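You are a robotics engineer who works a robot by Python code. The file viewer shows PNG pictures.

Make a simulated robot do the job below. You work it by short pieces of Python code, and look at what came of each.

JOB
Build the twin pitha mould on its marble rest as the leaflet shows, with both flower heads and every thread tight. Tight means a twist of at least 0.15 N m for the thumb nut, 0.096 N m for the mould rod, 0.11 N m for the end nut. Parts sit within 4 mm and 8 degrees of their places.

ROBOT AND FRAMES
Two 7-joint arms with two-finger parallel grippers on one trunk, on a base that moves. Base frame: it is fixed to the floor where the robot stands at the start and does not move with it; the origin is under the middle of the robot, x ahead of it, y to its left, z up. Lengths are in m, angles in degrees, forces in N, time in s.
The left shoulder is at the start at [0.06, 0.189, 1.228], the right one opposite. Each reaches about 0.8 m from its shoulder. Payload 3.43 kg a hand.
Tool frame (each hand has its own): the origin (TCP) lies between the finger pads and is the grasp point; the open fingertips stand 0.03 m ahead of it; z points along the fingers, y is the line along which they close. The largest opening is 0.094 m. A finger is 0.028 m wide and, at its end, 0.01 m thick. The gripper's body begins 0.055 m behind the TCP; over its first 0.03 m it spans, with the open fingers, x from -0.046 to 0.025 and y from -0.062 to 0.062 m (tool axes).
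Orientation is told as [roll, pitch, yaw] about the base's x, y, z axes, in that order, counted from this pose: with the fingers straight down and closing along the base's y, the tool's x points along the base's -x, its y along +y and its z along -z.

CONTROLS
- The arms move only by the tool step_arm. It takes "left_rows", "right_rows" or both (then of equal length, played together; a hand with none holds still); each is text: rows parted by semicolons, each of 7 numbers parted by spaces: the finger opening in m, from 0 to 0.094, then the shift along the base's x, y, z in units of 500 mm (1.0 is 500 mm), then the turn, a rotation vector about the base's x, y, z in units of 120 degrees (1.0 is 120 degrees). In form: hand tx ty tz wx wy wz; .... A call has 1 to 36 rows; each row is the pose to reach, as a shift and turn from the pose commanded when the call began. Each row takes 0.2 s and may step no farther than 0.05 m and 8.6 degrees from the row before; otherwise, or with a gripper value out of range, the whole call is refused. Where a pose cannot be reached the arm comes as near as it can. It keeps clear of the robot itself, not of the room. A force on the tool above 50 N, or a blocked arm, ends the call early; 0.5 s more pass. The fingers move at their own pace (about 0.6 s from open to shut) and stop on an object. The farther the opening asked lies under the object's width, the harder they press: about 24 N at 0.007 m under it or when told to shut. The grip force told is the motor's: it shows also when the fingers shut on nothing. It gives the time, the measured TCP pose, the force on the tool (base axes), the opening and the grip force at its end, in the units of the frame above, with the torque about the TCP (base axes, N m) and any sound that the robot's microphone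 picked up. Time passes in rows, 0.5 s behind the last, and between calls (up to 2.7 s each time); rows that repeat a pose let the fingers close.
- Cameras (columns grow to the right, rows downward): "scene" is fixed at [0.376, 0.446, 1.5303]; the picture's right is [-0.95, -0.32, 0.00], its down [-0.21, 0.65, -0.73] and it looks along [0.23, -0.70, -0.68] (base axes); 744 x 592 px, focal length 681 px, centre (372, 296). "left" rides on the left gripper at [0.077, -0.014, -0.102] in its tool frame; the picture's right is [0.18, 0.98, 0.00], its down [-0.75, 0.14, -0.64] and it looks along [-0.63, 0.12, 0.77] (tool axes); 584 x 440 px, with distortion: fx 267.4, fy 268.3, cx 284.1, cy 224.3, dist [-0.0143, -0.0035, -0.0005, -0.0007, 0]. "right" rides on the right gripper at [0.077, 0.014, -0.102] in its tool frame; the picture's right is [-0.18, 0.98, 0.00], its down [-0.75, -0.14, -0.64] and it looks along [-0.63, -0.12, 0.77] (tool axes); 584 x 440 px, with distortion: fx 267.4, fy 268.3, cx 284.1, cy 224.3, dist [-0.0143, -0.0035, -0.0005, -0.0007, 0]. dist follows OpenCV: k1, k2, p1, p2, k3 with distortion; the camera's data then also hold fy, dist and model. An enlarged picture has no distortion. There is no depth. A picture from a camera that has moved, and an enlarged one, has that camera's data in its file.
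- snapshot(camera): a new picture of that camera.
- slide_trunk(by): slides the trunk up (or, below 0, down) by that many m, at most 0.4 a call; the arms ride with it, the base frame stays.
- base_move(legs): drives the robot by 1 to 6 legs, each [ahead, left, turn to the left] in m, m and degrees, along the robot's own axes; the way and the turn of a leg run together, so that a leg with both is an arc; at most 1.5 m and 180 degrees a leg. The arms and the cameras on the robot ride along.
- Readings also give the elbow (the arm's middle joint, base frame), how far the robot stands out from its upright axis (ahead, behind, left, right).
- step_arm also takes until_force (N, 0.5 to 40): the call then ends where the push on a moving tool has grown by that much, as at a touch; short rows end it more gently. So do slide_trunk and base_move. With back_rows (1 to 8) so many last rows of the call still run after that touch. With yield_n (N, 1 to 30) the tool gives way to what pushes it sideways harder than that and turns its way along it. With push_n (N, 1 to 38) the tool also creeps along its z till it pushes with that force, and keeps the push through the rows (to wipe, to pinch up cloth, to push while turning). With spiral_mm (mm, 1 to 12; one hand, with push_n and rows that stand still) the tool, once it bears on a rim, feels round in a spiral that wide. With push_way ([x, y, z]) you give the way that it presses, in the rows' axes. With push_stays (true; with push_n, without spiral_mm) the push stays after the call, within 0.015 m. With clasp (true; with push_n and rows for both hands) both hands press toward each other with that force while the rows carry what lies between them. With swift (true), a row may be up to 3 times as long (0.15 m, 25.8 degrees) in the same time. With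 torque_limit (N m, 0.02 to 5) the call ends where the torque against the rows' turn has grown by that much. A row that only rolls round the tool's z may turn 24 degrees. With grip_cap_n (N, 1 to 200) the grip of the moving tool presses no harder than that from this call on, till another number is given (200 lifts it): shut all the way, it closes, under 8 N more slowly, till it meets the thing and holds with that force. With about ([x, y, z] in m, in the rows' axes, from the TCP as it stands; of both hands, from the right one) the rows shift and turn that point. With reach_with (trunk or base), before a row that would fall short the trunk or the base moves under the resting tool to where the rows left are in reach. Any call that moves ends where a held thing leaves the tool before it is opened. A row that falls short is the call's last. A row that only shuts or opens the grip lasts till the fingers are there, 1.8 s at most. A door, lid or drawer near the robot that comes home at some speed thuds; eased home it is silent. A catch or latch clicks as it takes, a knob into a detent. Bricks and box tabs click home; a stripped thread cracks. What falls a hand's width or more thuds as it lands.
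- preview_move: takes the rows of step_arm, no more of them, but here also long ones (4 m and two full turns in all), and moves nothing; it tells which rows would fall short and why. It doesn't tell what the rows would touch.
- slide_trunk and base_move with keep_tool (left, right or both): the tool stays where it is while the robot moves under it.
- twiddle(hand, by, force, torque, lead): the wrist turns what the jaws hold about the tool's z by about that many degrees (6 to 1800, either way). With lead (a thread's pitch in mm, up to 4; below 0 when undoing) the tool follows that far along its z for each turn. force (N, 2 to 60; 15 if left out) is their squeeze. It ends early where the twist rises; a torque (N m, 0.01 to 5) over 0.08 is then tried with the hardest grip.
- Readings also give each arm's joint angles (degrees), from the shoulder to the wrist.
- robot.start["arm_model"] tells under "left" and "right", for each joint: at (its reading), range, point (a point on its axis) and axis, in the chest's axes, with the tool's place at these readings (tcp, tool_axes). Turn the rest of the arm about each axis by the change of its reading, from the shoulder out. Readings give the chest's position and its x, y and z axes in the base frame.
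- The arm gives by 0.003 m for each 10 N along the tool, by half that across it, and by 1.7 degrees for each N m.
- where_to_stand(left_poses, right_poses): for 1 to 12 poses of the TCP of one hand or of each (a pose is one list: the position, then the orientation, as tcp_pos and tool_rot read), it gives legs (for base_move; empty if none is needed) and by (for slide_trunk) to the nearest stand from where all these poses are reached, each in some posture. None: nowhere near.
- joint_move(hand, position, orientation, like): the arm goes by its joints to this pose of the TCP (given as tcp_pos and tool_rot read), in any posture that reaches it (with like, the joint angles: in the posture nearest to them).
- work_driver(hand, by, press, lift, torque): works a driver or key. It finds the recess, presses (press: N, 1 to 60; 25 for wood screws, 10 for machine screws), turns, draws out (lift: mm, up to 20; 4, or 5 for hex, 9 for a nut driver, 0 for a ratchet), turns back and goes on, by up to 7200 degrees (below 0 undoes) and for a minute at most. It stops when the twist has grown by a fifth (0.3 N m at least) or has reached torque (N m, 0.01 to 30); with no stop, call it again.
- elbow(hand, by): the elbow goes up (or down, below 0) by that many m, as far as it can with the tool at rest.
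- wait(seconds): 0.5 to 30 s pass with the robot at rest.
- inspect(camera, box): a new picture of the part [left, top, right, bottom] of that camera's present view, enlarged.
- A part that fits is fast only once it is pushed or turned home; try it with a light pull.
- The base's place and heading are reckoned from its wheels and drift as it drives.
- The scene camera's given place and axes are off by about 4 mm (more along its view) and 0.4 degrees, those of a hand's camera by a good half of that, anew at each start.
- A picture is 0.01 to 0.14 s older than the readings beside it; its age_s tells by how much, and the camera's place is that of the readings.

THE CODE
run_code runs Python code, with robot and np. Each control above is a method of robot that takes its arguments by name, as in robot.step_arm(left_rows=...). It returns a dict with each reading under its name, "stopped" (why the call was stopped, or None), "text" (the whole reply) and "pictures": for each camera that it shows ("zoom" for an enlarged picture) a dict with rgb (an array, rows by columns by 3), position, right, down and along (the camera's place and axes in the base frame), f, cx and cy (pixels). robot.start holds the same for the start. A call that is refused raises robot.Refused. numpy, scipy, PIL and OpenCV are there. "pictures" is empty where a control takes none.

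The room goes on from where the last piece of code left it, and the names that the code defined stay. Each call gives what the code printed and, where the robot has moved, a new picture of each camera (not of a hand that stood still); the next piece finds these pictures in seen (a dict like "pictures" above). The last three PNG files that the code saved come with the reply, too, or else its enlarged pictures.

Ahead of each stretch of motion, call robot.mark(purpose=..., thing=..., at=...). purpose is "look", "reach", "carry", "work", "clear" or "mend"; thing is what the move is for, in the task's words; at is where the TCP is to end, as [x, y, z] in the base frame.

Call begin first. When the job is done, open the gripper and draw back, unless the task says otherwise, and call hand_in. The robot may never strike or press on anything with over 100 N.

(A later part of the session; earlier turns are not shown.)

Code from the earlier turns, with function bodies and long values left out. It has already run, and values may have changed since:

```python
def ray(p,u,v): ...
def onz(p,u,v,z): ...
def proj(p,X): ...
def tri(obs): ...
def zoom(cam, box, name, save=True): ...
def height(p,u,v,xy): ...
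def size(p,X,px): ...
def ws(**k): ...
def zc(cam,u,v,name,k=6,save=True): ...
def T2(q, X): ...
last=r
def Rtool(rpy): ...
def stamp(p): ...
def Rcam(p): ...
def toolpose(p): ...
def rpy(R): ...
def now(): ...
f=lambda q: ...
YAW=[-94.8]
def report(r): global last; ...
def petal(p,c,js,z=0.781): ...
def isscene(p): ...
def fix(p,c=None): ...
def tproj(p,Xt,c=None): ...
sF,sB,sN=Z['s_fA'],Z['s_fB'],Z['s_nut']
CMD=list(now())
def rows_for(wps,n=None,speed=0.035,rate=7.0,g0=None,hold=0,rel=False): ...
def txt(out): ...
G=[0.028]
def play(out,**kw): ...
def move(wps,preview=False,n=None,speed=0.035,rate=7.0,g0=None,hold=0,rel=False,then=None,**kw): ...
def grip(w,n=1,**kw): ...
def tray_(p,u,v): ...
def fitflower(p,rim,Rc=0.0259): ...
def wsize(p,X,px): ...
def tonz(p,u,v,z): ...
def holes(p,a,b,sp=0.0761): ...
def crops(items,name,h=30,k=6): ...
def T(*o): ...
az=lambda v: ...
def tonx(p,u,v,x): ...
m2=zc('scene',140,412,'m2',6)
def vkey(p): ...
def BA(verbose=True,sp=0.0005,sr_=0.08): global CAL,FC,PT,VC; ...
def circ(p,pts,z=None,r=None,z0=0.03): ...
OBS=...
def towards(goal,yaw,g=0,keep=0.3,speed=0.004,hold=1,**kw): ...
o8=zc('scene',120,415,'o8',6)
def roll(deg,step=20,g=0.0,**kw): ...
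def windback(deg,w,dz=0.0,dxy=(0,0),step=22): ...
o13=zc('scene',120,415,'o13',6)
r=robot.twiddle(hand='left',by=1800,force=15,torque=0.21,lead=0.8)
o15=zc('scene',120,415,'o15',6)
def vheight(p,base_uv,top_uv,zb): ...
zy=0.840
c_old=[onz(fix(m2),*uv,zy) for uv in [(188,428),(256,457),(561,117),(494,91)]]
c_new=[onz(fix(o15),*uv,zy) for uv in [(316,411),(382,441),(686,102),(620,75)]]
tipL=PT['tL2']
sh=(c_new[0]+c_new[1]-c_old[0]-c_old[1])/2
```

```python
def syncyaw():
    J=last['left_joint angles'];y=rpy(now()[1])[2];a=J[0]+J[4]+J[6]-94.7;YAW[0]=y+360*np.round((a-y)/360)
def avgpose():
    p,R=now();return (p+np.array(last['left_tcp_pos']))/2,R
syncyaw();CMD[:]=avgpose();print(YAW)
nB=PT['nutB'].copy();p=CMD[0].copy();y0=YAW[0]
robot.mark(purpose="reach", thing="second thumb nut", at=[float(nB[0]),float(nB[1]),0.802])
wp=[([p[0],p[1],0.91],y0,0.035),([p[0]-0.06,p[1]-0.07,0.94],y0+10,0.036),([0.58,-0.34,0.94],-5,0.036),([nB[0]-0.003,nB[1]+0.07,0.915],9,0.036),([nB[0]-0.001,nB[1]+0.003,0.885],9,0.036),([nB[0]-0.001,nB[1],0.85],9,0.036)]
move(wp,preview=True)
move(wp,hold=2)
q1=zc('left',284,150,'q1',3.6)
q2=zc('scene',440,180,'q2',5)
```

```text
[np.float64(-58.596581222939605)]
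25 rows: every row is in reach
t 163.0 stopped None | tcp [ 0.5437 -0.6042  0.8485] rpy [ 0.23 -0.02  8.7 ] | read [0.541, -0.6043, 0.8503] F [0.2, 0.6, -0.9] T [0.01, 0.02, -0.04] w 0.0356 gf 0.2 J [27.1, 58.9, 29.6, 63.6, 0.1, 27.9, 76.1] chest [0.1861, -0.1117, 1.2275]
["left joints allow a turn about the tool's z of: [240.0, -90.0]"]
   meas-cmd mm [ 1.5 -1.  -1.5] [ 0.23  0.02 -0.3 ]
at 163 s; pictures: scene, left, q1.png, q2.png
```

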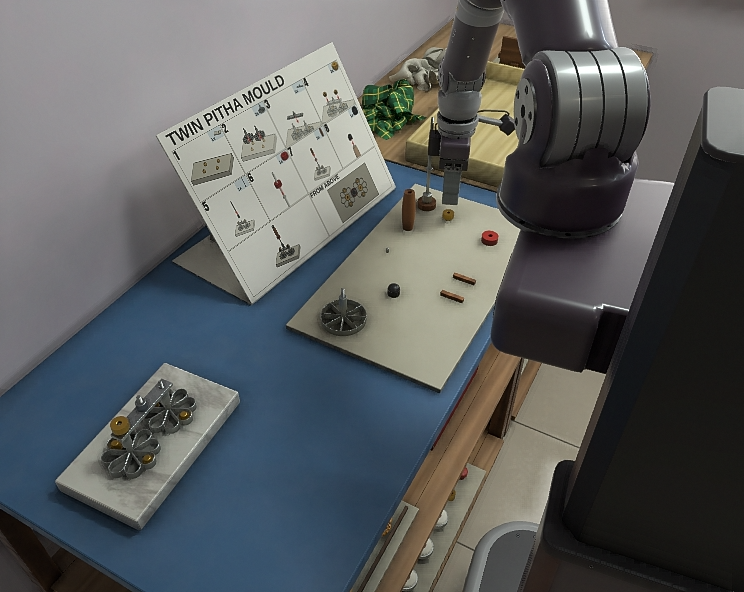

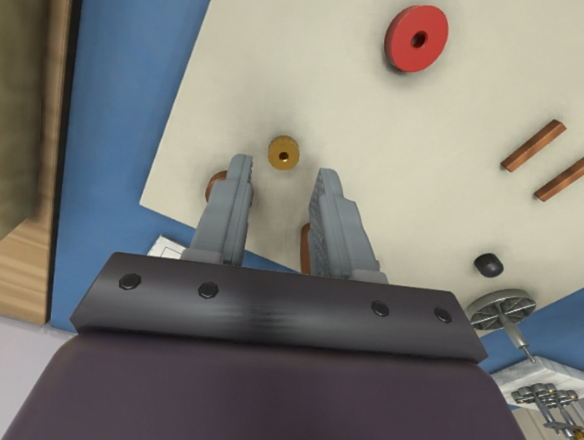

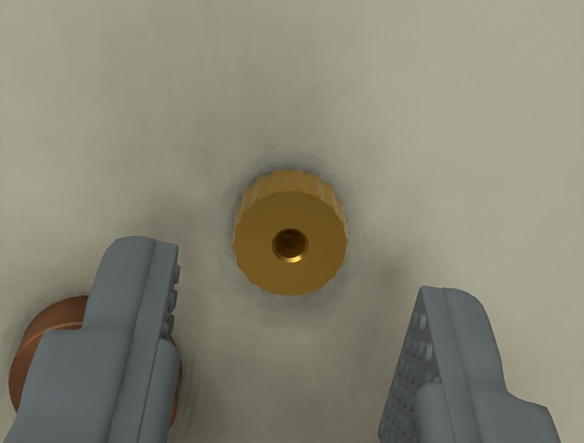

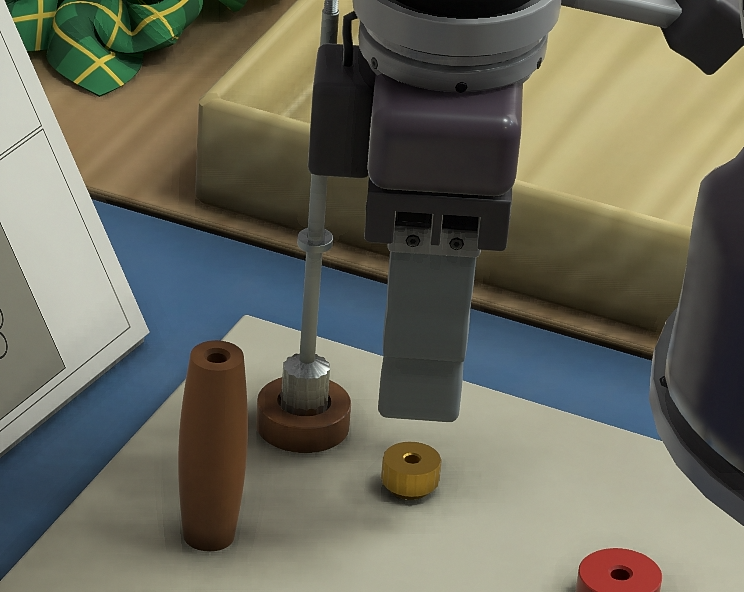

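```python
def nutfit(p,pts,r=0.01055):
    x,rms=circ(p,pts,r=r);print('circle',x*1e3,'rms',round(rms,2));return x
t_,R_=toolpose(q1);zn=(R_.T@(PT['nutB']-t_))[2]
c=tonz(q1,290,245.5,zn);print(c*1e3)
nutfit(q1,[(234,243),(346,243),(290,192),(290,294),(250,207),(330,207),(250,279),(330,279)])
pa,_=avgpose();goal=pa+R_@[c[0],c[1],0];goal[2]=PT['nutB'][2]+0.020;print(goal)
move([(np.r_[goal[:2],0.825],9,0.034),(goal,9,0.032)],speed=0.009,hold=1)
q3=zc('left',284,182,'q3',5)
```

```text
[-0.4351  0.7989 66.4378]
circle [  68.365   -11.8509 -102.3608] rms 0.0
[ 0.5427 -0.6034  0.802 ]
t 164.6 stopped None | tcp [ 0.5426 -0.6033  0.802 ] rpy [0.4  0.01 9.08] | read [0.5427, -0.6048, 0.803] F [0.5, 0.3, -0.3] T [-0.02, 0.0, -0.01] w 0.0325 gf 0.0 J [27.0, 68.0, 28.3, 57.2, 0.0, 26.8, 76.6] chest [0.1861, -0.1118, 1.2275]
["left joints allow a turn about the tool's z of: [240.0, -90.0]"]
   meas-cmd mm [-0.1  0.1 -0.1] [0.4  0.07 0.08]
at 165 s; pictures: scene, left, q3.png
```

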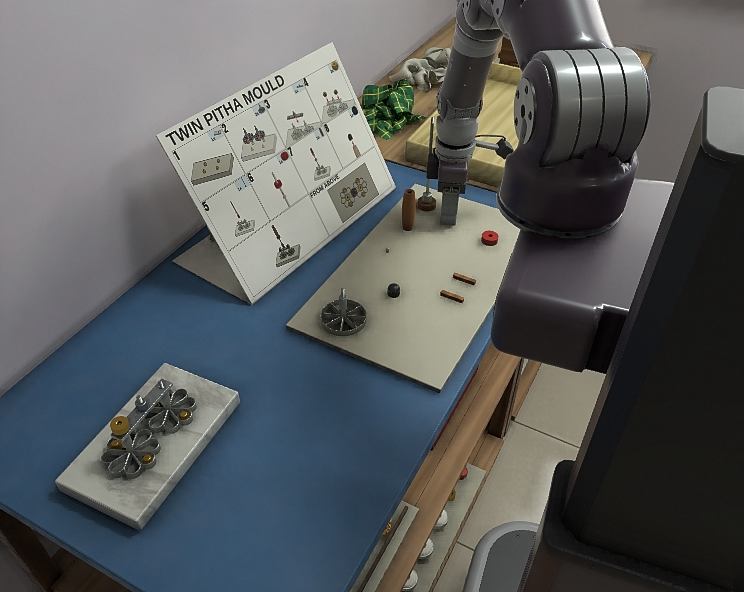

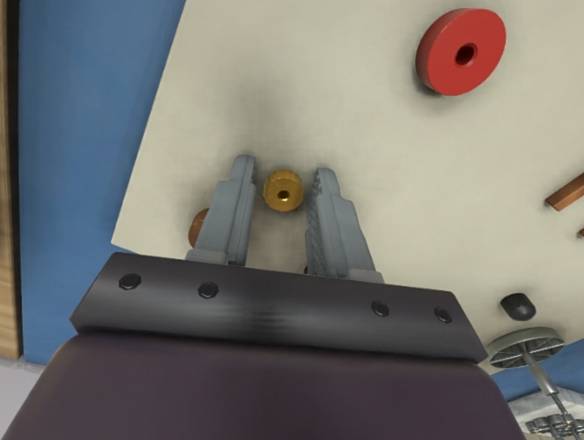

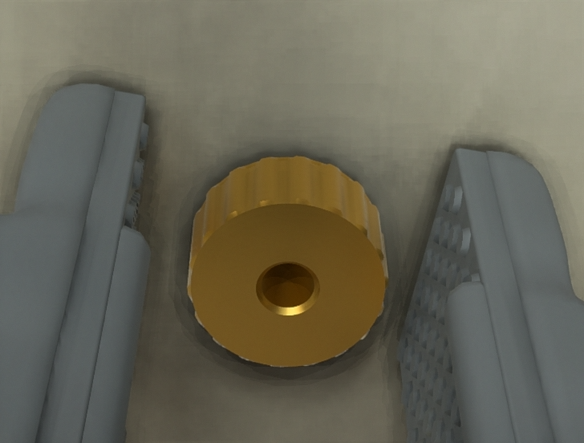

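```python
def circr(p,pts,r,z0=0.02):
    x,_=circ(p,pts,z=z0);oz=tray_(p,*pts[0])[0][2];z=oz+(z0-oz)*r/x[2];x,rms=circ(p,pts,z=z);print('circle',np.round(np.r_[x[:2],z]*1e3,2),'rms',round(rms,2));return np.r_[x[:2],z]
c=circr(q3,[(191,287),(385,287),(288,204),(288,366),(219,230),(357,230),(219,344),(357,344)],0.0105)
print(tonz(q3,288,289,0.0195)*1e3)
OBS+=[('nutB',q1,290,245.5),('nutB',q3,288,289)]
assert abs(c[0])<0.0013 and abs(c[1])<0.0015
grip(0.0)
tR_=PT['tR2']+[-0.0010,0.0,0]
robot.mark(purpose="carry", thing="second thumb nut", at=[float(tR_[0]),float(tR_[1]),0.876])
p=CMD[0].copy()
wp=[([p[0],p[1],0.835],9,0),([p[0]-0.004,p[1]+0.012,0.885],9,0),([p[0],p[1]+0.10,0.925],14,0),([0.62,-0.30,0.935],65,0),([tR_[0]-0.03,tR_[1]-0.04,0.925],130,0),([tR_[0],tR_[1],0.905],137,0)]
move(wp,preview=True)
move(wp,hold=3)
r1=zc('left',284,170,'r1',5)
r2=zc('scene',145,385,'r2',6)
```

```text
circle [-0.38  0.95 18.72] rms 0.09
[-0.791   1.0242 19.5   ]
t 165.5 stopped None | tcp [ 0.5437 -0.6049  0.8029] rpy [ 0.34 -0.05  8.99] | read [0.5431, -0.605, 0.8031] F [0.8, -0.1, -0.1] T [0.0, 0.0, -0.01] w 0.0208 gf 24.4 J [27.1, 67.9, 28.4, 57.3, 0.0, 26.5, 76.6] chest [0.1861, -0.1118, 1.2275]
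["left joints allow a turn about the tool's z of: [240.0, -90.0]"]
   meas-cmd mm [ 1.1 -1.5  0.8] [ 0.35  0.   -0.01]
27 rows: every row is in reach
t 172.2 stopped None | tcp [ 0.8232 -0.0386  0.9052] rpy [  0.04  -0.01 136.83] | read [0.8216, -0.0389, 0.9048] F [0.9, -0.4, 0.5] T [-0.01, 0.01, 0.01] w 0.0207 gf 23.8 J [112.6, 54.1, 26.2, 64.9, 0.0, 34.8, 118.9] chest [0.1878, -0.1094, 1.228]
["left joints allow a turn about the tool's z of: [290.0, -50.0]"]
   meas-cmd mm [3.2 1.1 0.2] [-0.02  0.04 -0.17]
at 172 s; pictures: scene, left, r1.png, r2.png
```

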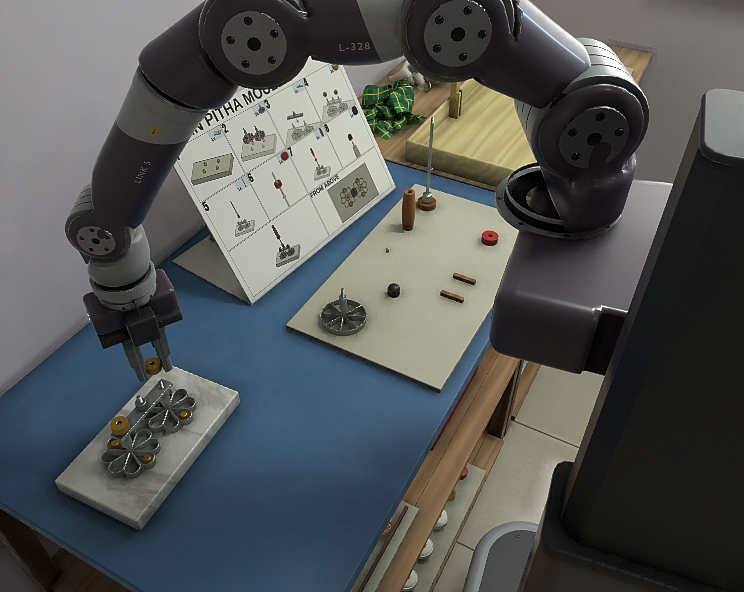

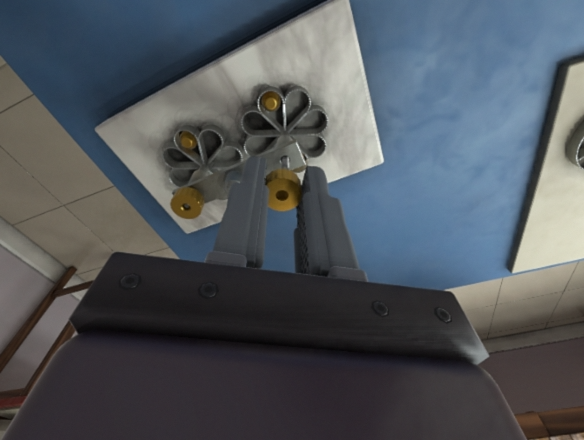

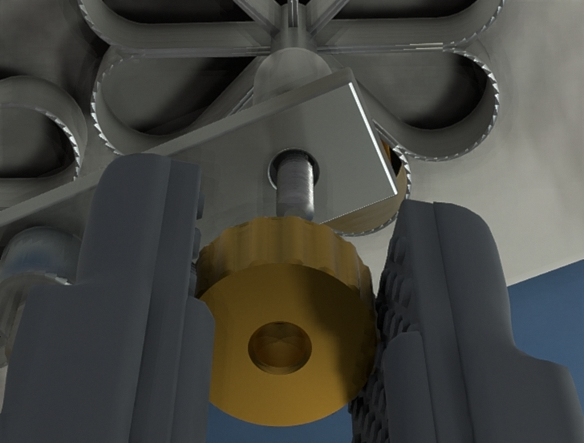

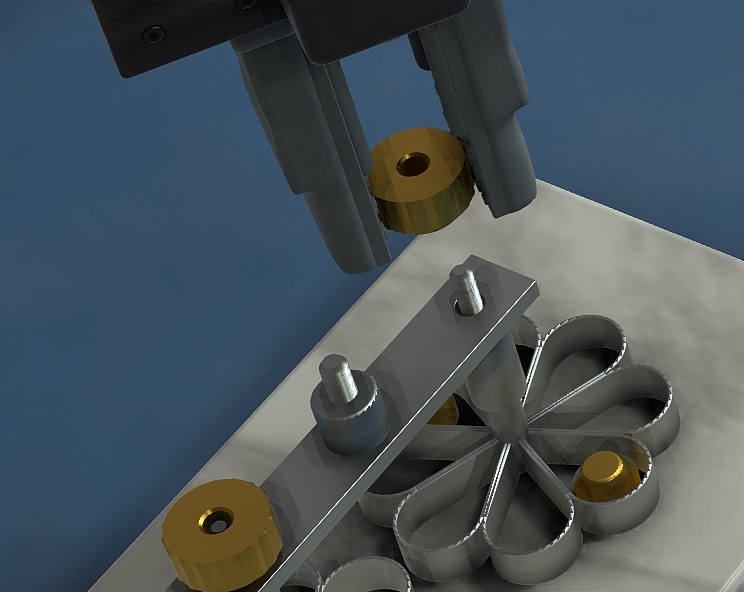

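```python
crops([(r1,280,347),(r1,295,190),(r2,412,164),(r2,463,288),(r2,331,361),(r2,216,520)],'cr',h=44,k=3)
```

```text
at 172 s; pictures: cr.png
```

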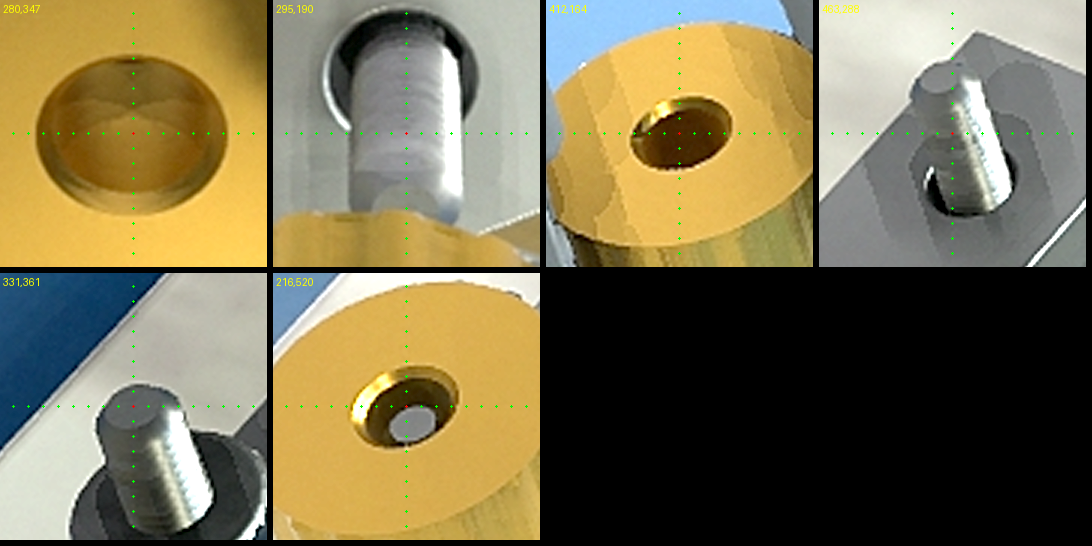

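```python
nn=T((r1,279.7,347.7),(r2,412.7,164));tt=T((r1,295,217),(r2,458,270.3));d=tt-nn;print(d*1e3)
pa,_=avgpose();goal=pa+np.r_[d[:2],d[2]+0.014+0.003];print(goal,CMD[0])
def towards(goal,yaw,g=0,keep=0.3,speed=0.004,hold=1,**kw):
    p,R=avgpose();e=p-CMD[0];c=np.array(goal)-keep*e
    mid=np.r_[c[:2],CMD[0][2]+0.5*(c[2]-CMD[0][2])]
    return move([(mid,yaw,g),(c,yaw,g)],speed=speed,hold=hold,**kw)
towards(goal,137)
r3=zc('left',284,170,'r3',5)
r4=zc('scene',145,385,'r4',6)
```

```text
[ 0.8222 -0.0386  0.8858] [0.53, 0.53]
    [ 0.8195 -0.0388  0.852 ] [0.36, 0.36]
[ -2.6956  -0.2124 -33.7927]
[ 0.8197 -0.039   0.8882] [ 0.82   -0.0397  0.905 ]
t 173.8 stopped None | tcp [ 0.8201 -0.0394  0.8895] rpy [  0.15  -0.14 136.8 ] | read [0.8213, -0.0392, 0.8903] F [-0.2, 0.1, 0.1] T [0.01, 0.0, -0.02] w 0.0207 gf 23.8 J [112.7, 56.4, 26.4, 63.6, 0.0, 33.7, 118.8] chest [0.1877, -0.1094, 1.228]
["left joints allow a turn about the tool's z of: [290.0, -50.0]"]
   meas-cmd mm [ 1.1 -0.1  1.3] [-0.01  0.2  -0.2 ]
at 174 s; pictures: scene, left, r3.png, r4.png
```

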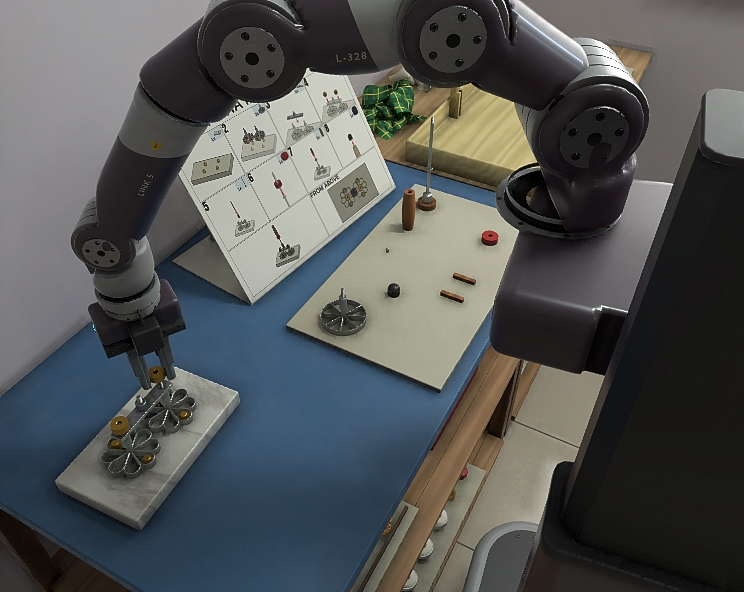

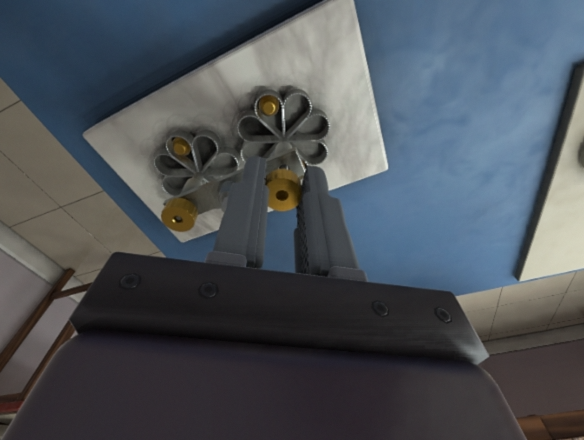

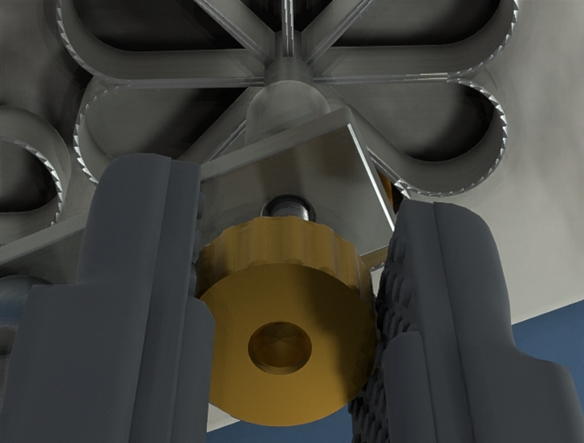

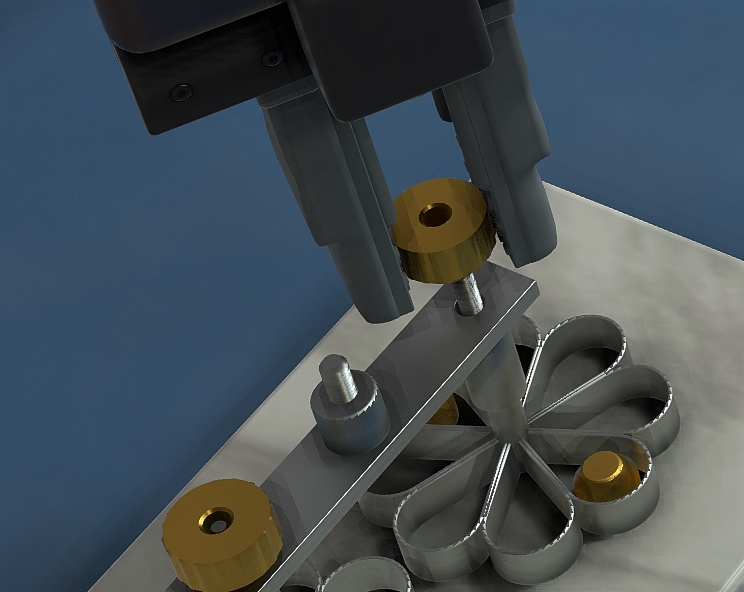

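```python
nn=T((r3,279.7,347.7),(r4,435.3,214.5));ca=T((r1,350,83),(r2,474,255));cb=T((r3,349,124),(r2,474,255))
d=(tt-ca)-(nn-cb);print(d*1e3)
if np.linalg.norm(d[:2])<0.002:
    p=CMD[0].copy();dd=d[:2]*0.7
    r=move([(p+np.r_[dd,-0.003],137,0),(p+np.r_[dd,d[2]+0.002],137,0)],speed=0.002,until_force=3.5)
    r5=zc('left',284,170,'r5',5)
    r6=zc('scene',145,385,'r6',6)
```

```text
[ 0.8199 -0.0389  0.8706] [0.31, 0.31]
    [ 0.8261 -0.0521  0.8397] [0.72, 0.72]
    [ 0.8253 -0.0524  0.8402] [0.18, 0.18]
[ -1.2212  -0.2441 -18.0386]
t 176.2 stopped stopped in row 9 (left hand): the force on the tool changed by as much as was asked; the commanded pose now lies on the row's line, as far along as the tool got | tcp [ 0.8192 -0.04    0.8755] rpy [  0.08  -0.08 136.83] | read [0.8191, -0.0395, 0.8764] F [1.3, 0.1, -0.3] T [-0.01, -0.02, -0.03] w 0.0207 gf 24.2 J [112.7, 58.1, 26.6, 62.8, 0.1, 32.6, 118.7] chest [0.1879, -0.1094, 1.228]
["left joints allow a turn about the tool's z of: [290.0, -50.0]", "stopped in row 9 (left hand): the force on the tool changed by as much as was asked; the commanded pose now lies on the row's line, as far along as the tool got"]
   meas-cmd mm [0. 0. 0.] [0. 0. 0.]
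at 176 s; pictures: scene, left, r5.png, r6.png
```

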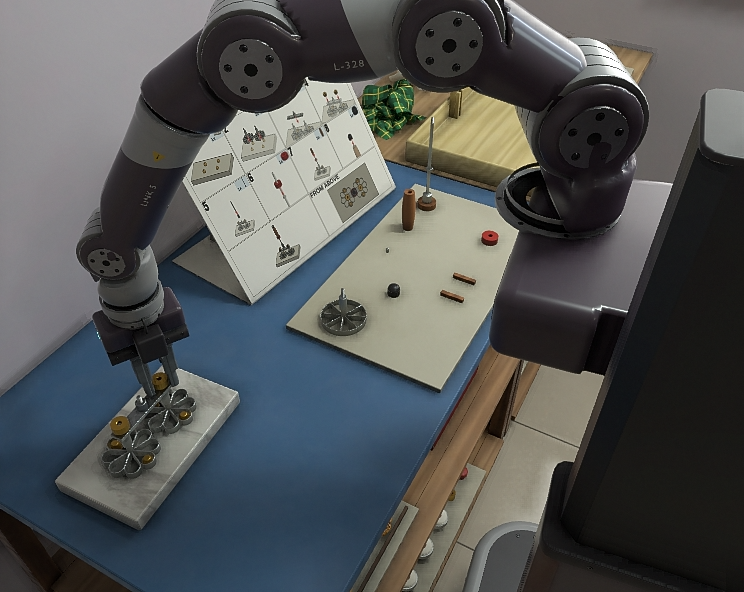

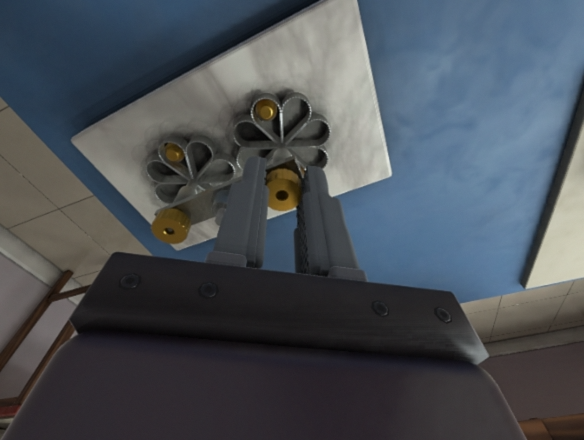

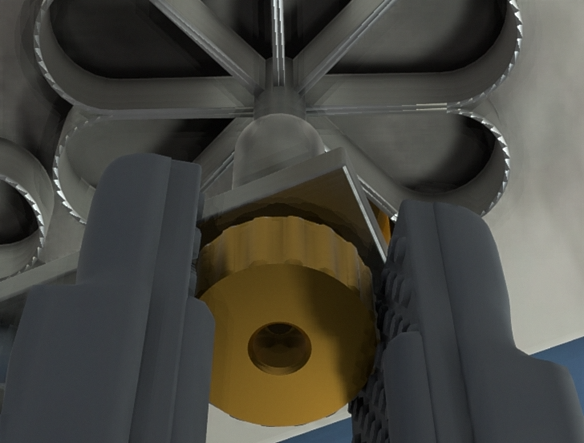

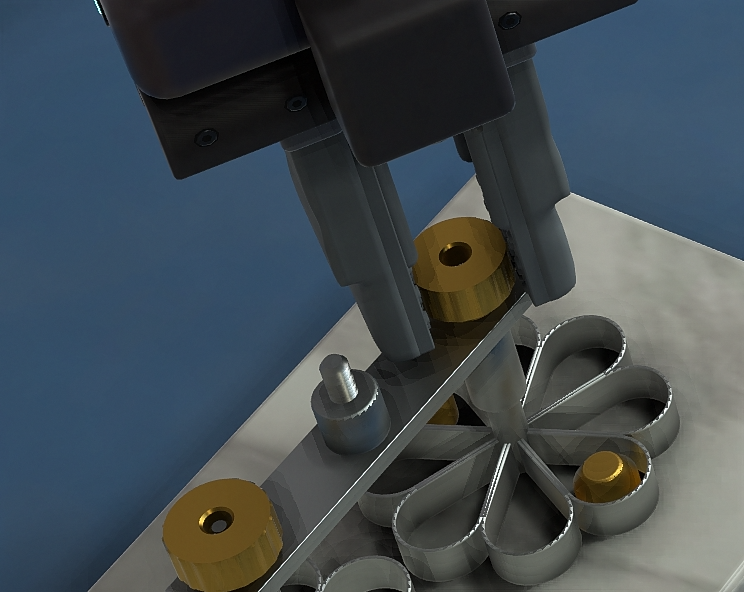

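```python
p=CMD[0]
robot.mark(purpose="work", thing="second thumb nut", at=[float(p[0]),float(p[1]),float(p[2]-0.003)])
tot=0
r=roll(270,step=22,push_n=4,torque_limit=0.09);tot+=270
if not r['stopped']:
    windback(270,0.029,dz=0.001)
    r7=zc('scene',145,385,'r7',6)
    grip(0.0)
    r=roll(270,step=22,push_n=3,torque_limit=0.09)
    if not r['stopped']:
        windback(270,0.029,dz=0.0008)
        r8=zc('scene',145,385,'r8',6)
        r9=zc('left',284,170,'r9',5)
```

```text
t 179.4 stopped None | tcp [ 0.8185 -0.0387  0.8749] rpy [   0.13    0.29 -133.28] | read [0.8187, -0.0391, 0.8753] F [2.2, 3.3, 5.1] T [0.03, -0.02, 0.02] w 0.0207 gf 23.9 J [112.6, 57.9, 27.0, 62.8, -0.2, 31.9, -151.0] chest [0.1875, -0.109, 1.2281]
["left joints allow a turn about the tool's z of: [20.0, -320.0]"]
   meas-cmd mm [0. 0. 0.] [0. 0. 0.]
t 183.4 stopped None | tcp [ 0.818  -0.0404  0.8743] rpy [  0.25  -0.13 136.99] | read [0.8182, -0.041, 0.8757] F [0.0, -1.3, -0.9] T [0.04, -0.02, 0.01] w 0.0284 gf 0.0 J [112.6, 58.0, 27.2, 62.3, 0.0, 32.6, 119.0] chest [0.1878, -0.1094, 1.228]
["left joints allow a turn about the tool's z of: [290.0, -50.0]"]
   meas-cmd mm [-0.5 -1.7 -1.6] [0.2  0.38 0.27]
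t 183.9 stopped None | tcp [ 0.8183 -0.0401  0.8747] rpy [  0.21  -0.08 137.05] | read [0.8185, -0.0407, 0.8761] F [1.6, -0.2, 0.3] T [-0.04, -0.06, 0.05] w 0.0204 gf 24.1 J [112.6, 58.0, 27.2, 62.3, 0.0, 32.6, 119.1] chest [0.1879, -0.1093, 1.228]
["left joints allow a turn about the tool's z of: [290.0, -50.0]"]
   meas-cmd mm [-0.2 -1.4 -1.3] [0.2  0.33 0.33]
t 187.0 stopped None | tcp [ 0.8193 -0.0402  0.874 ] rpy [   0.28    0.21 -133.32] | read [0.8191, -0.0397, 0.874] F [2.8, 3.6, 4.4] T [0.05, 0.03, -0.01] w 0.0204 gf 24.3 J [112.6, 58.0, 27.3, 62.3, 0.0, 32.0, -151.2] chest [0.1875, -0.109, 1.2281]
["left joints allow a turn about the tool's z of: [20.0, -320.0]"]
   meas-cmd mm [0. 0. 0.] [0. 0. 0.]
t 191.1 stopped None | tcp [ 0.8181 -0.0403  0.8724] rpy [  0.14  -0.01 137.35] | read [0.8176, -0.0411, 0.873] F [0.0, -1.0, -0.4] T [-0.01, 0.01, 0.01] w 0.0285 gf 0.1 J [112.6, 58.1, 27.6, 62.0, 0.1, 32.3, 119.3] chest [0.1876, -0.1095, 1.228]
["left joints allow a turn about the tool's z of: [290.0, -50.0]"]
   meas-cmd mm [-1.2 -0.1 -2.4] [0.25 0.07 0.67]
at 191 s; pictures: scene, left, r7.png, r8.png, r9.png
```

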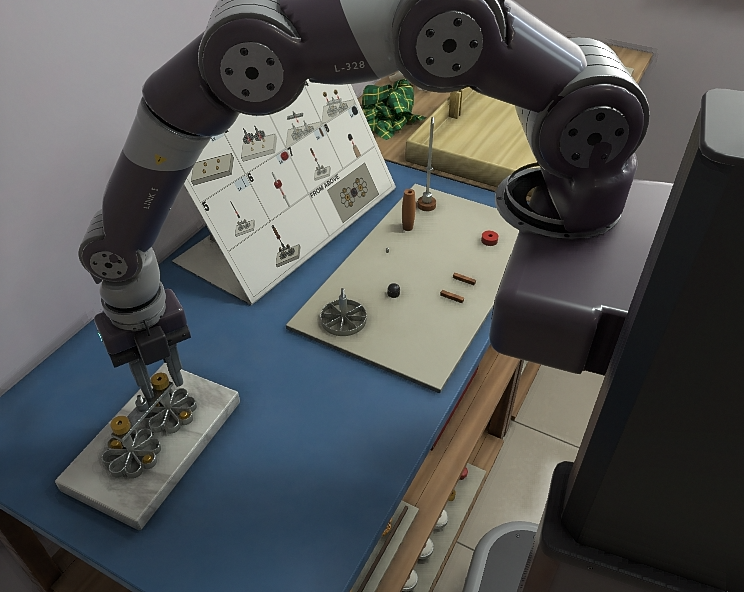

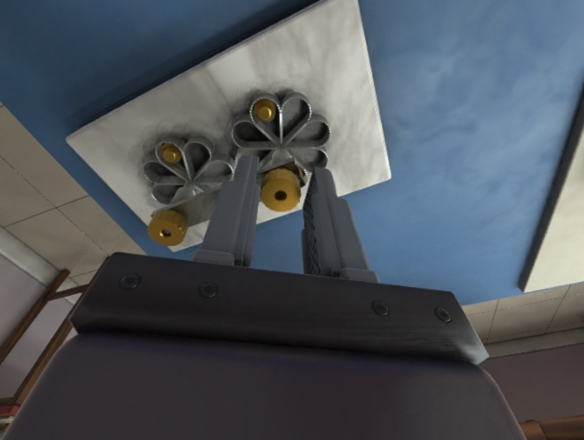

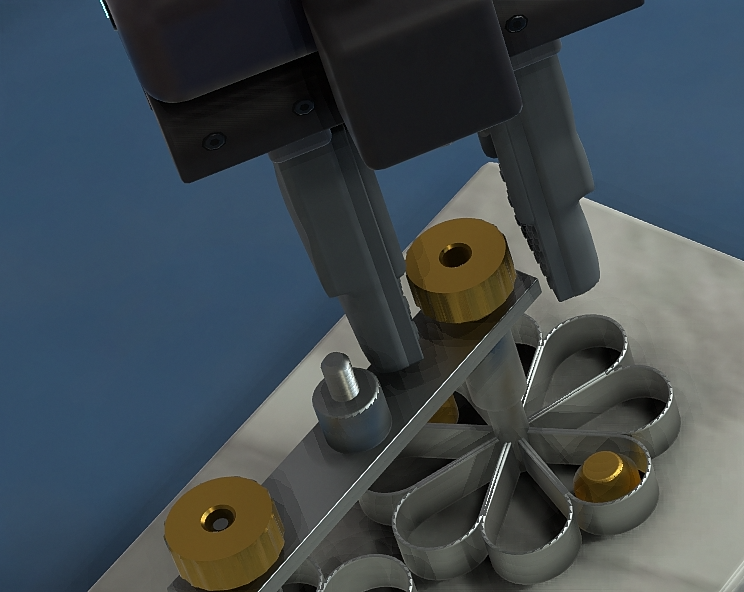

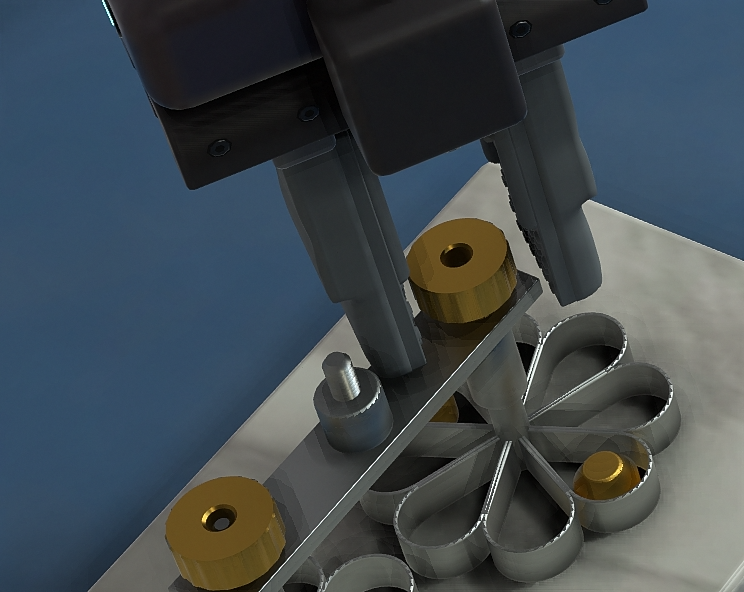

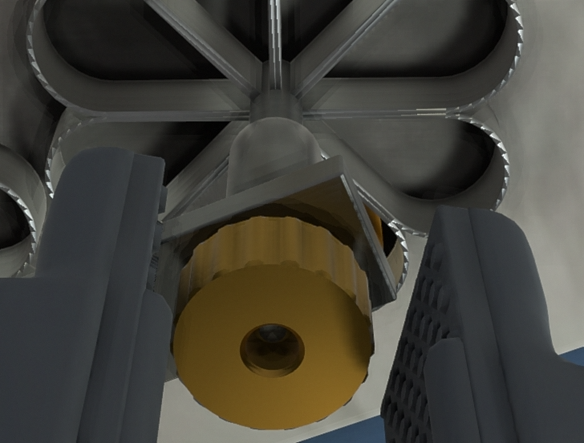

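```python
def stroke(deg=270,lim=0.09,push=3,shift=(0,0,0),step=22):
    sh=np.array(shift)/0.5
    if np.any(sh): play([np.r_[G[0],sh,0,0,0],np.r_[0,sh,0,0,0]])
    else: grip(0.0)
    return roll(deg,step=step,push_n=push,torque_limit=lim)
r=stroke(shift=(0.0006,0.0010,0.001))
if not r['stopped']:
    windback(270,0.029,dz=0.0012)
    r7=zc('scene',145,385,'r7',6)
    r=stroke()
print(r['text'])
r8=zc('scene',145,385,'r8',6)
r9=zc('left',284,170,'r9',5)
```

```text
t 191.9 stopped None | tcp [ 0.8201 -0.038   0.8746] rpy [  0.15  -0.07 136.88] | read [0.8198, -0.0387, 0.8731] F [-0.4, -1.0, 0.4] T [0.01, -0.05, 0.01] w 0.0209 gf 24.4 J [112.8, 58.3, 27.3, 61.7, 0.1, 32.7, 118.8] chest [0.1876, -0.1095, 1.228]
["left joints allow a turn about the tool's z of: [290.0, -50.0]"]
   meas-cmd mm [ 0.1  1.2 -1.2] [0.29 0.11 0.2 ]
t 195.0 stopped None | tcp [ 0.8186 -0.0393  0.8724] rpy [   0.01    0.06 -133.07] | read [0.8179, -0.0395, 0.8736] F [-1.0, -3.9, 3.3] T [-0.12, -0.02, 0.01] w 0.0209 gf 24.7 J [112.8, 58.3, 27.4, 61.8, 0.1, 32.5, -151.2] chest [0.1873, -0.1098, 1.228]
["left joints allow a turn about the tool's z of: [20.0, -320.0]"]
   meas-cmd mm [0. 0. 0.] [0. 0. 0.]
t 199.1 stopped None | tcp [ 0.82   -0.0383  0.8727] rpy [ -0.03  -0.08 137.19] | read [0.8203, -0.0385, 0.8738] F [0.8, -0.1, -0.1] T [-0.01, 0.02, 0.01] w 0.0287 gf 0.0 J [112.7, 58.4, 27.4, 61.4, -0.2, 32.8, 119.2] chest [0.1877, -0.1095, 1.228]
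["left joints allow a turn about the tool's z of: [290.0, -50.0]"]
   meas-cmd mm [ 1.4  1.  -0.9] [0.12 0.07 0.26]
t 199.6 stopped None | tcp [ 0.8201 -0.0387  0.8716] rpy [  0.06  -0.16 137.23] | read [0.8209, -0.0388, 0.8725] F [-0.1, -0.3, 0.6] T [0.02, 0.01, 0.04] w 0.0203 gf 24.1 J [112.7, 58.6, 27.3, 61.3, -0.2, 32.8, 119.4] chest [0.1876, -0.1095, 1.228]
["left joints allow a turn about the tool's z of: [290.0, -50.0]"]
   meas-cmd mm [ 1.5  0.6 -2. ] [0.12 0.19 0.3 ]
t 202.7 stopped None | tcp [ 0.8197 -0.0397  0.8719] rpy [  -0.04   -0.25 -133.28] | read [0.819, -0.0376, 0.872] F [-1.0, 0.1, 2.9] T [-0.02, -0.05, 0.03] w 0.0203 gf 24.6 J [112.7, 58.9, 27.1, 61.1, 0.1, 33.0, -151.4] chest [0.1869, -0.1094, 1.2273]
["left joints allow a turn about the tool's z of: [20.0, -320.0]"]
   meas-cmd mm [0. 0. 0.] [0. 0. 0.]
t: 202.7
left_tcp_pos: [0.819, -0.0376, 0.872]
left_tool_rot: [-0.1, -0.2, -133.3]
left_force: [-1.0, 0.1, 2.9]
left_ft_torque: [-0.02, -0.05, 0.03]
left_gripper_width: 0.0203
left_grasp_force: 24.6
left_joint angles: [112.7, 58.9, 27.1, 61.1, 0.1, 33.0, -151.4]
left_elbow: [0.6536, -0.0942, 1.2867]
right_tcp_pos: [-0.2346, -0.3865, 1.0095]
right_tool_rot: [0.1, 0.1, -94.8]
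right_force: [0.1, 0.2, -0.6]
right_ft_torque: [-0.02, -0.01, 0.01]
right_gripper_width: 0.0939
right_grasp_force: 0.0
right_joint angles: [39.8, 21.3, 26.5, 111.4, 0.0, 20.9, -39.8]
right_elbow: [-0.1464, -0.2938, 1.4558]
left joints allow a turn about the tool's z of: [20.0, -320.0]
trunk travel left (down, up): [-0.8, 0.19]
robot x, y, heading: [0.188, -0.1102, -94.7]
stands out: [0.365, 0.251, 0.682, 0.46]
chest position: [0.1869, -0.1094, 1.2273]
chest axes: [[-0.0821, -0.9966, 0.0002], [0.9966, -0.0821, -0.0003], [0.0003, 0.0002, 1.0]]
at 203 s; pictures: scene, left, r7.png, r8.png, r9.png
```

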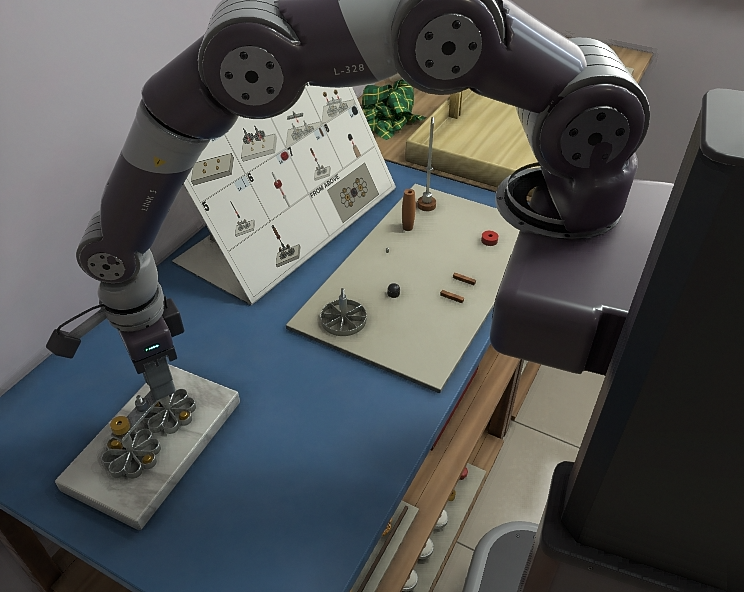

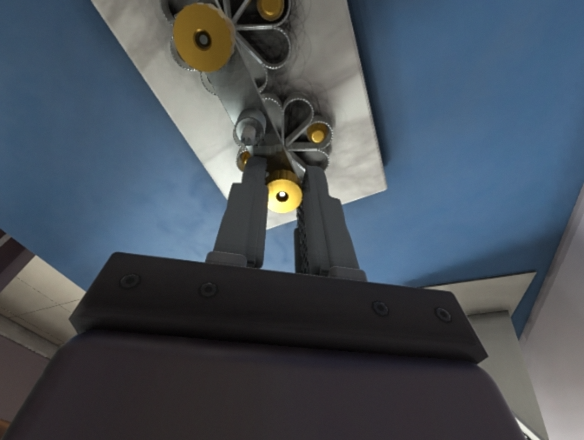

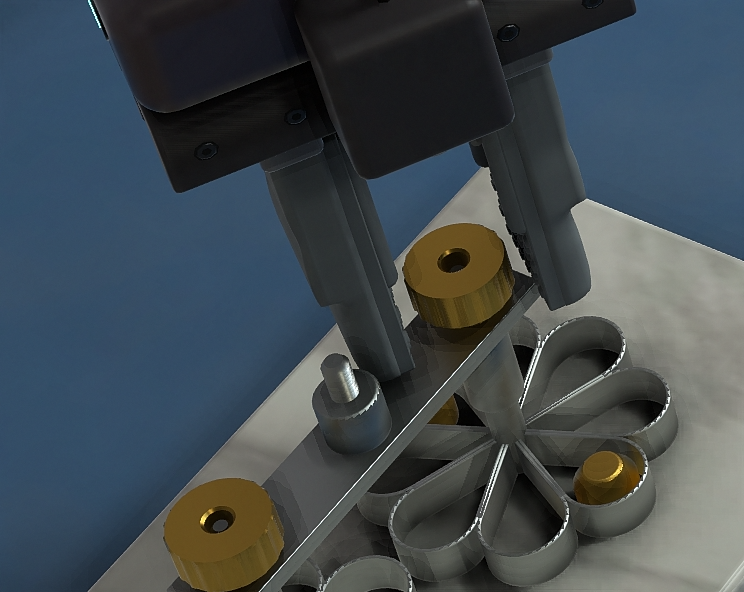

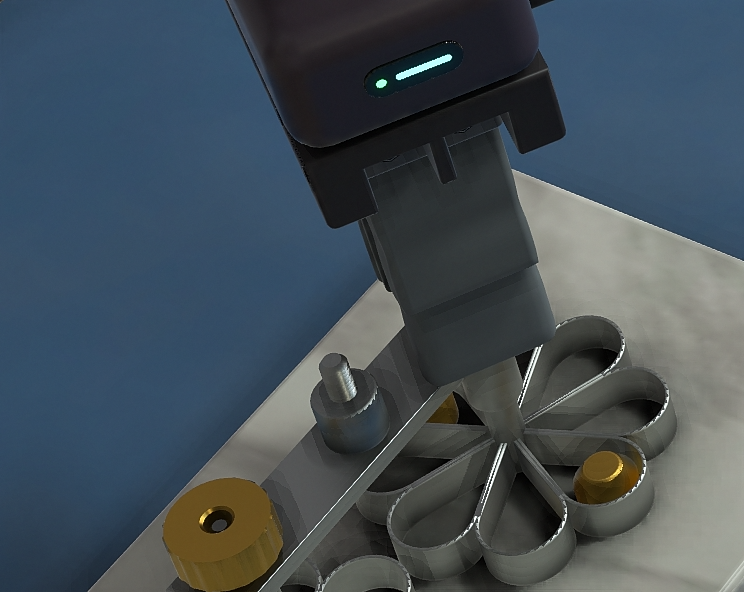

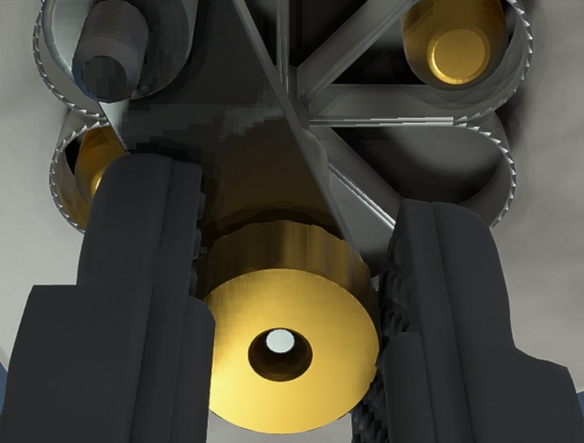

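```python
windback(280,0.029,dz=0.0015)
r=stroke(deg=285,step=12,lim=0.09)
print(r['stopped'])
r9=zc('left',284,170,'r9',5)
```

```text
t 206.4 stopped None | tcp [ 0.8213 -0.0378  0.8721] rpy [  0.05  -0.05 147.24] | read [0.8201, -0.0379, 0.8727] F [-0.1, -0.7, 0.0] T [-0.01, 0.03, 0.0] w 0.0284 gf 0.2 J [112.7, 58.4, 27.4, 61.4, 0.0, 32.7, 129.2] chest [0.1874, -0.1092, 1.2273]
["left joints allow a turn about the tool's z of: [300.0, -40.0]"]
   meas-cmd mm [ 1.6  1.9 -1.3] [-0.19 -0.12  0.52]
t 206.9 stopped None | tcp [ 0.8193 -0.0381  0.8715] rpy [  0.14  -0.07 147.01] | read [0.8198, -0.0382, 0.8726] F [0.8, -0.6, 0.2] T [0.01, -0.03, -0.01] w 0.0208 gf 23.4 J [112.7, 58.4, 27.5, 61.5, 0.0, 32.7, 128.9] chest [0.1868, -0.1098, 1.2272]
["left joints allow a turn about the tool's z of: [300.0, -40.0]"]
   meas-cmd mm [-0.4  1.6 -1.9] [-0.25 -0.06  0.28]
t 212.2 stopped None | tcp [ 0.8208 -0.0388  0.8723] rpy [   0.12   -0.09 -138.23] | read [0.8192, -0.0391, 0.8742] F [-0.7, -1.1, 3.1] T [-0.02, -0.07, 0.03] w 0.0208 gf 24.0 J [112.7, 58.7, 27.3, 61.4, -0.1, 32.7, -156.2] chest [0.1874, -0.1098, 1.2272]
["left joints allow a turn about the tool's z of: [10.0, -320.0]"]
   meas-cmd mm [0. 0. 0.] [0. 0. 0.]
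None
at 212 s; pictures: scene, left, r9.png
```

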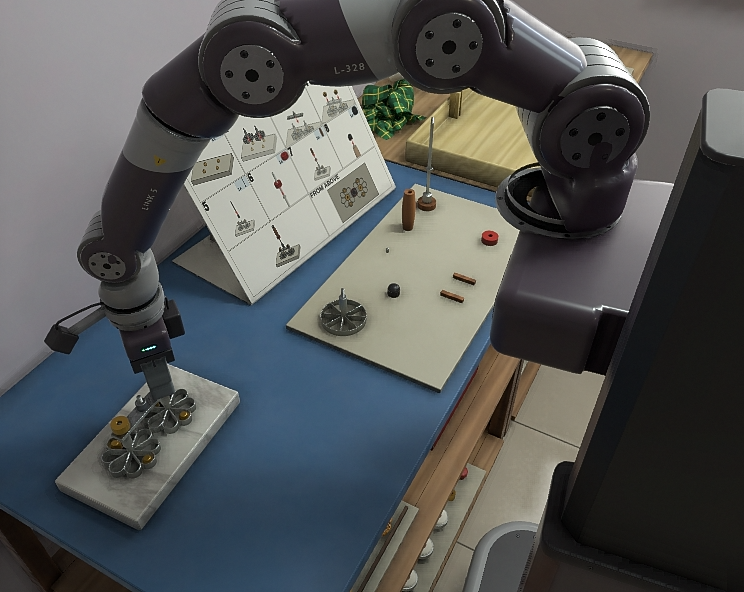

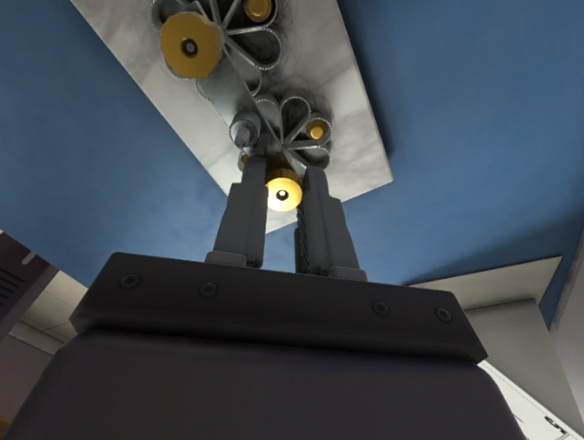

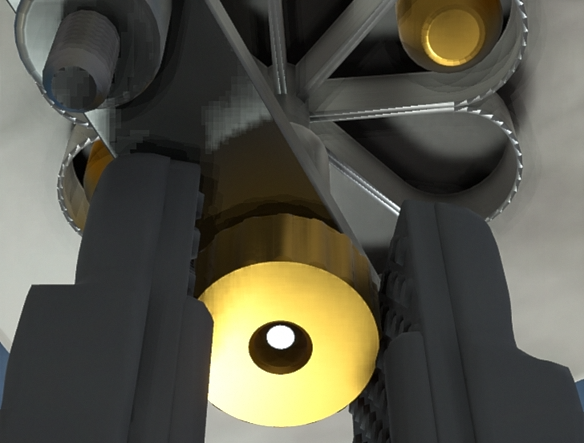

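```python
windback(210,0.029,dz=0.001)
r=stroke(deg=210,step=6,lim=0.12)
print(r['stopped'],YAW)
r9=zc('left',284,170,'r9',5)
```

```text
t 215.2 stopped None | tcp [ 0.8206 -0.0393  0.8726] rpy [ 0.18 -0.2  72.02] | read [0.8194, -0.0388, 0.8739] F [0.3, -0.2, -0.5] T [-0.03, 0.0, 0.02] w 0.0287 gf 0.0 J [112.6, 58.4, 27.4, 61.4, -0.6, 32.7, 54.5] chest [0.1879, -0.1097, 1.2272]
["left joints allow a turn about the tool's z of: [220.0, -110.0]"]
   meas-cmd mm [-0.2 -0.5 -0.6] [0.12 0.03 0.26]
t 215.8 stopped None | tcp [ 0.8203 -0.0393  0.8725] rpy [ 0.21 -0.16 72.08] | read [0.8191, -0.0389, 0.8738] F [0.2, -0.4, 0.6] T [0.0, -0.02, 0.04] w 0.0209 gf 24.0 J [112.6, 58.4, 27.5, 61.5, -0.5, 32.6, 54.5] chest [0.1877, -0.1094, 1.2282]
["left joints allow a turn about the tool's z of: [220.0, -110.0]"]
   meas-cmd mm [-0.5 -0.5 -0.8] [0.1  0.06 0.32]
t 220.3 stopped stopped in row 16 (left hand): the torque grew by the amount asked; the commanded pose is now the measured one | tcp [ 0.82   -0.0398  0.8723] rpy [ -0.03  -0.01 -21.14] | read [0.8194, -0.0391, 0.8734] F [0.1, 0.1, 0.7] T [-0.02, -0.01, -0.06] w 0.0207 gf 23.7 J [112.7, 58.6, 27.3, 61.5, 0.1, 32.7, -39.2] chest [0.1876, -0.1094, 1.2282]
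["left joints allow a turn about the tool's z of: [130.0, -210.0]", 'stopped in row 16 (left hand): the torque grew by the amount asked; the commanded pose is now the measured one']
   meas-cmd mm [0. 0. 0.] [0. 0. 0.]
stopped in row 16 (left hand): the torque grew by the amount asked; the commanded pose is now the measured one [np.float64(-21.13916541216386)]
at 220 s; pictures: scene, left, r9.png
```

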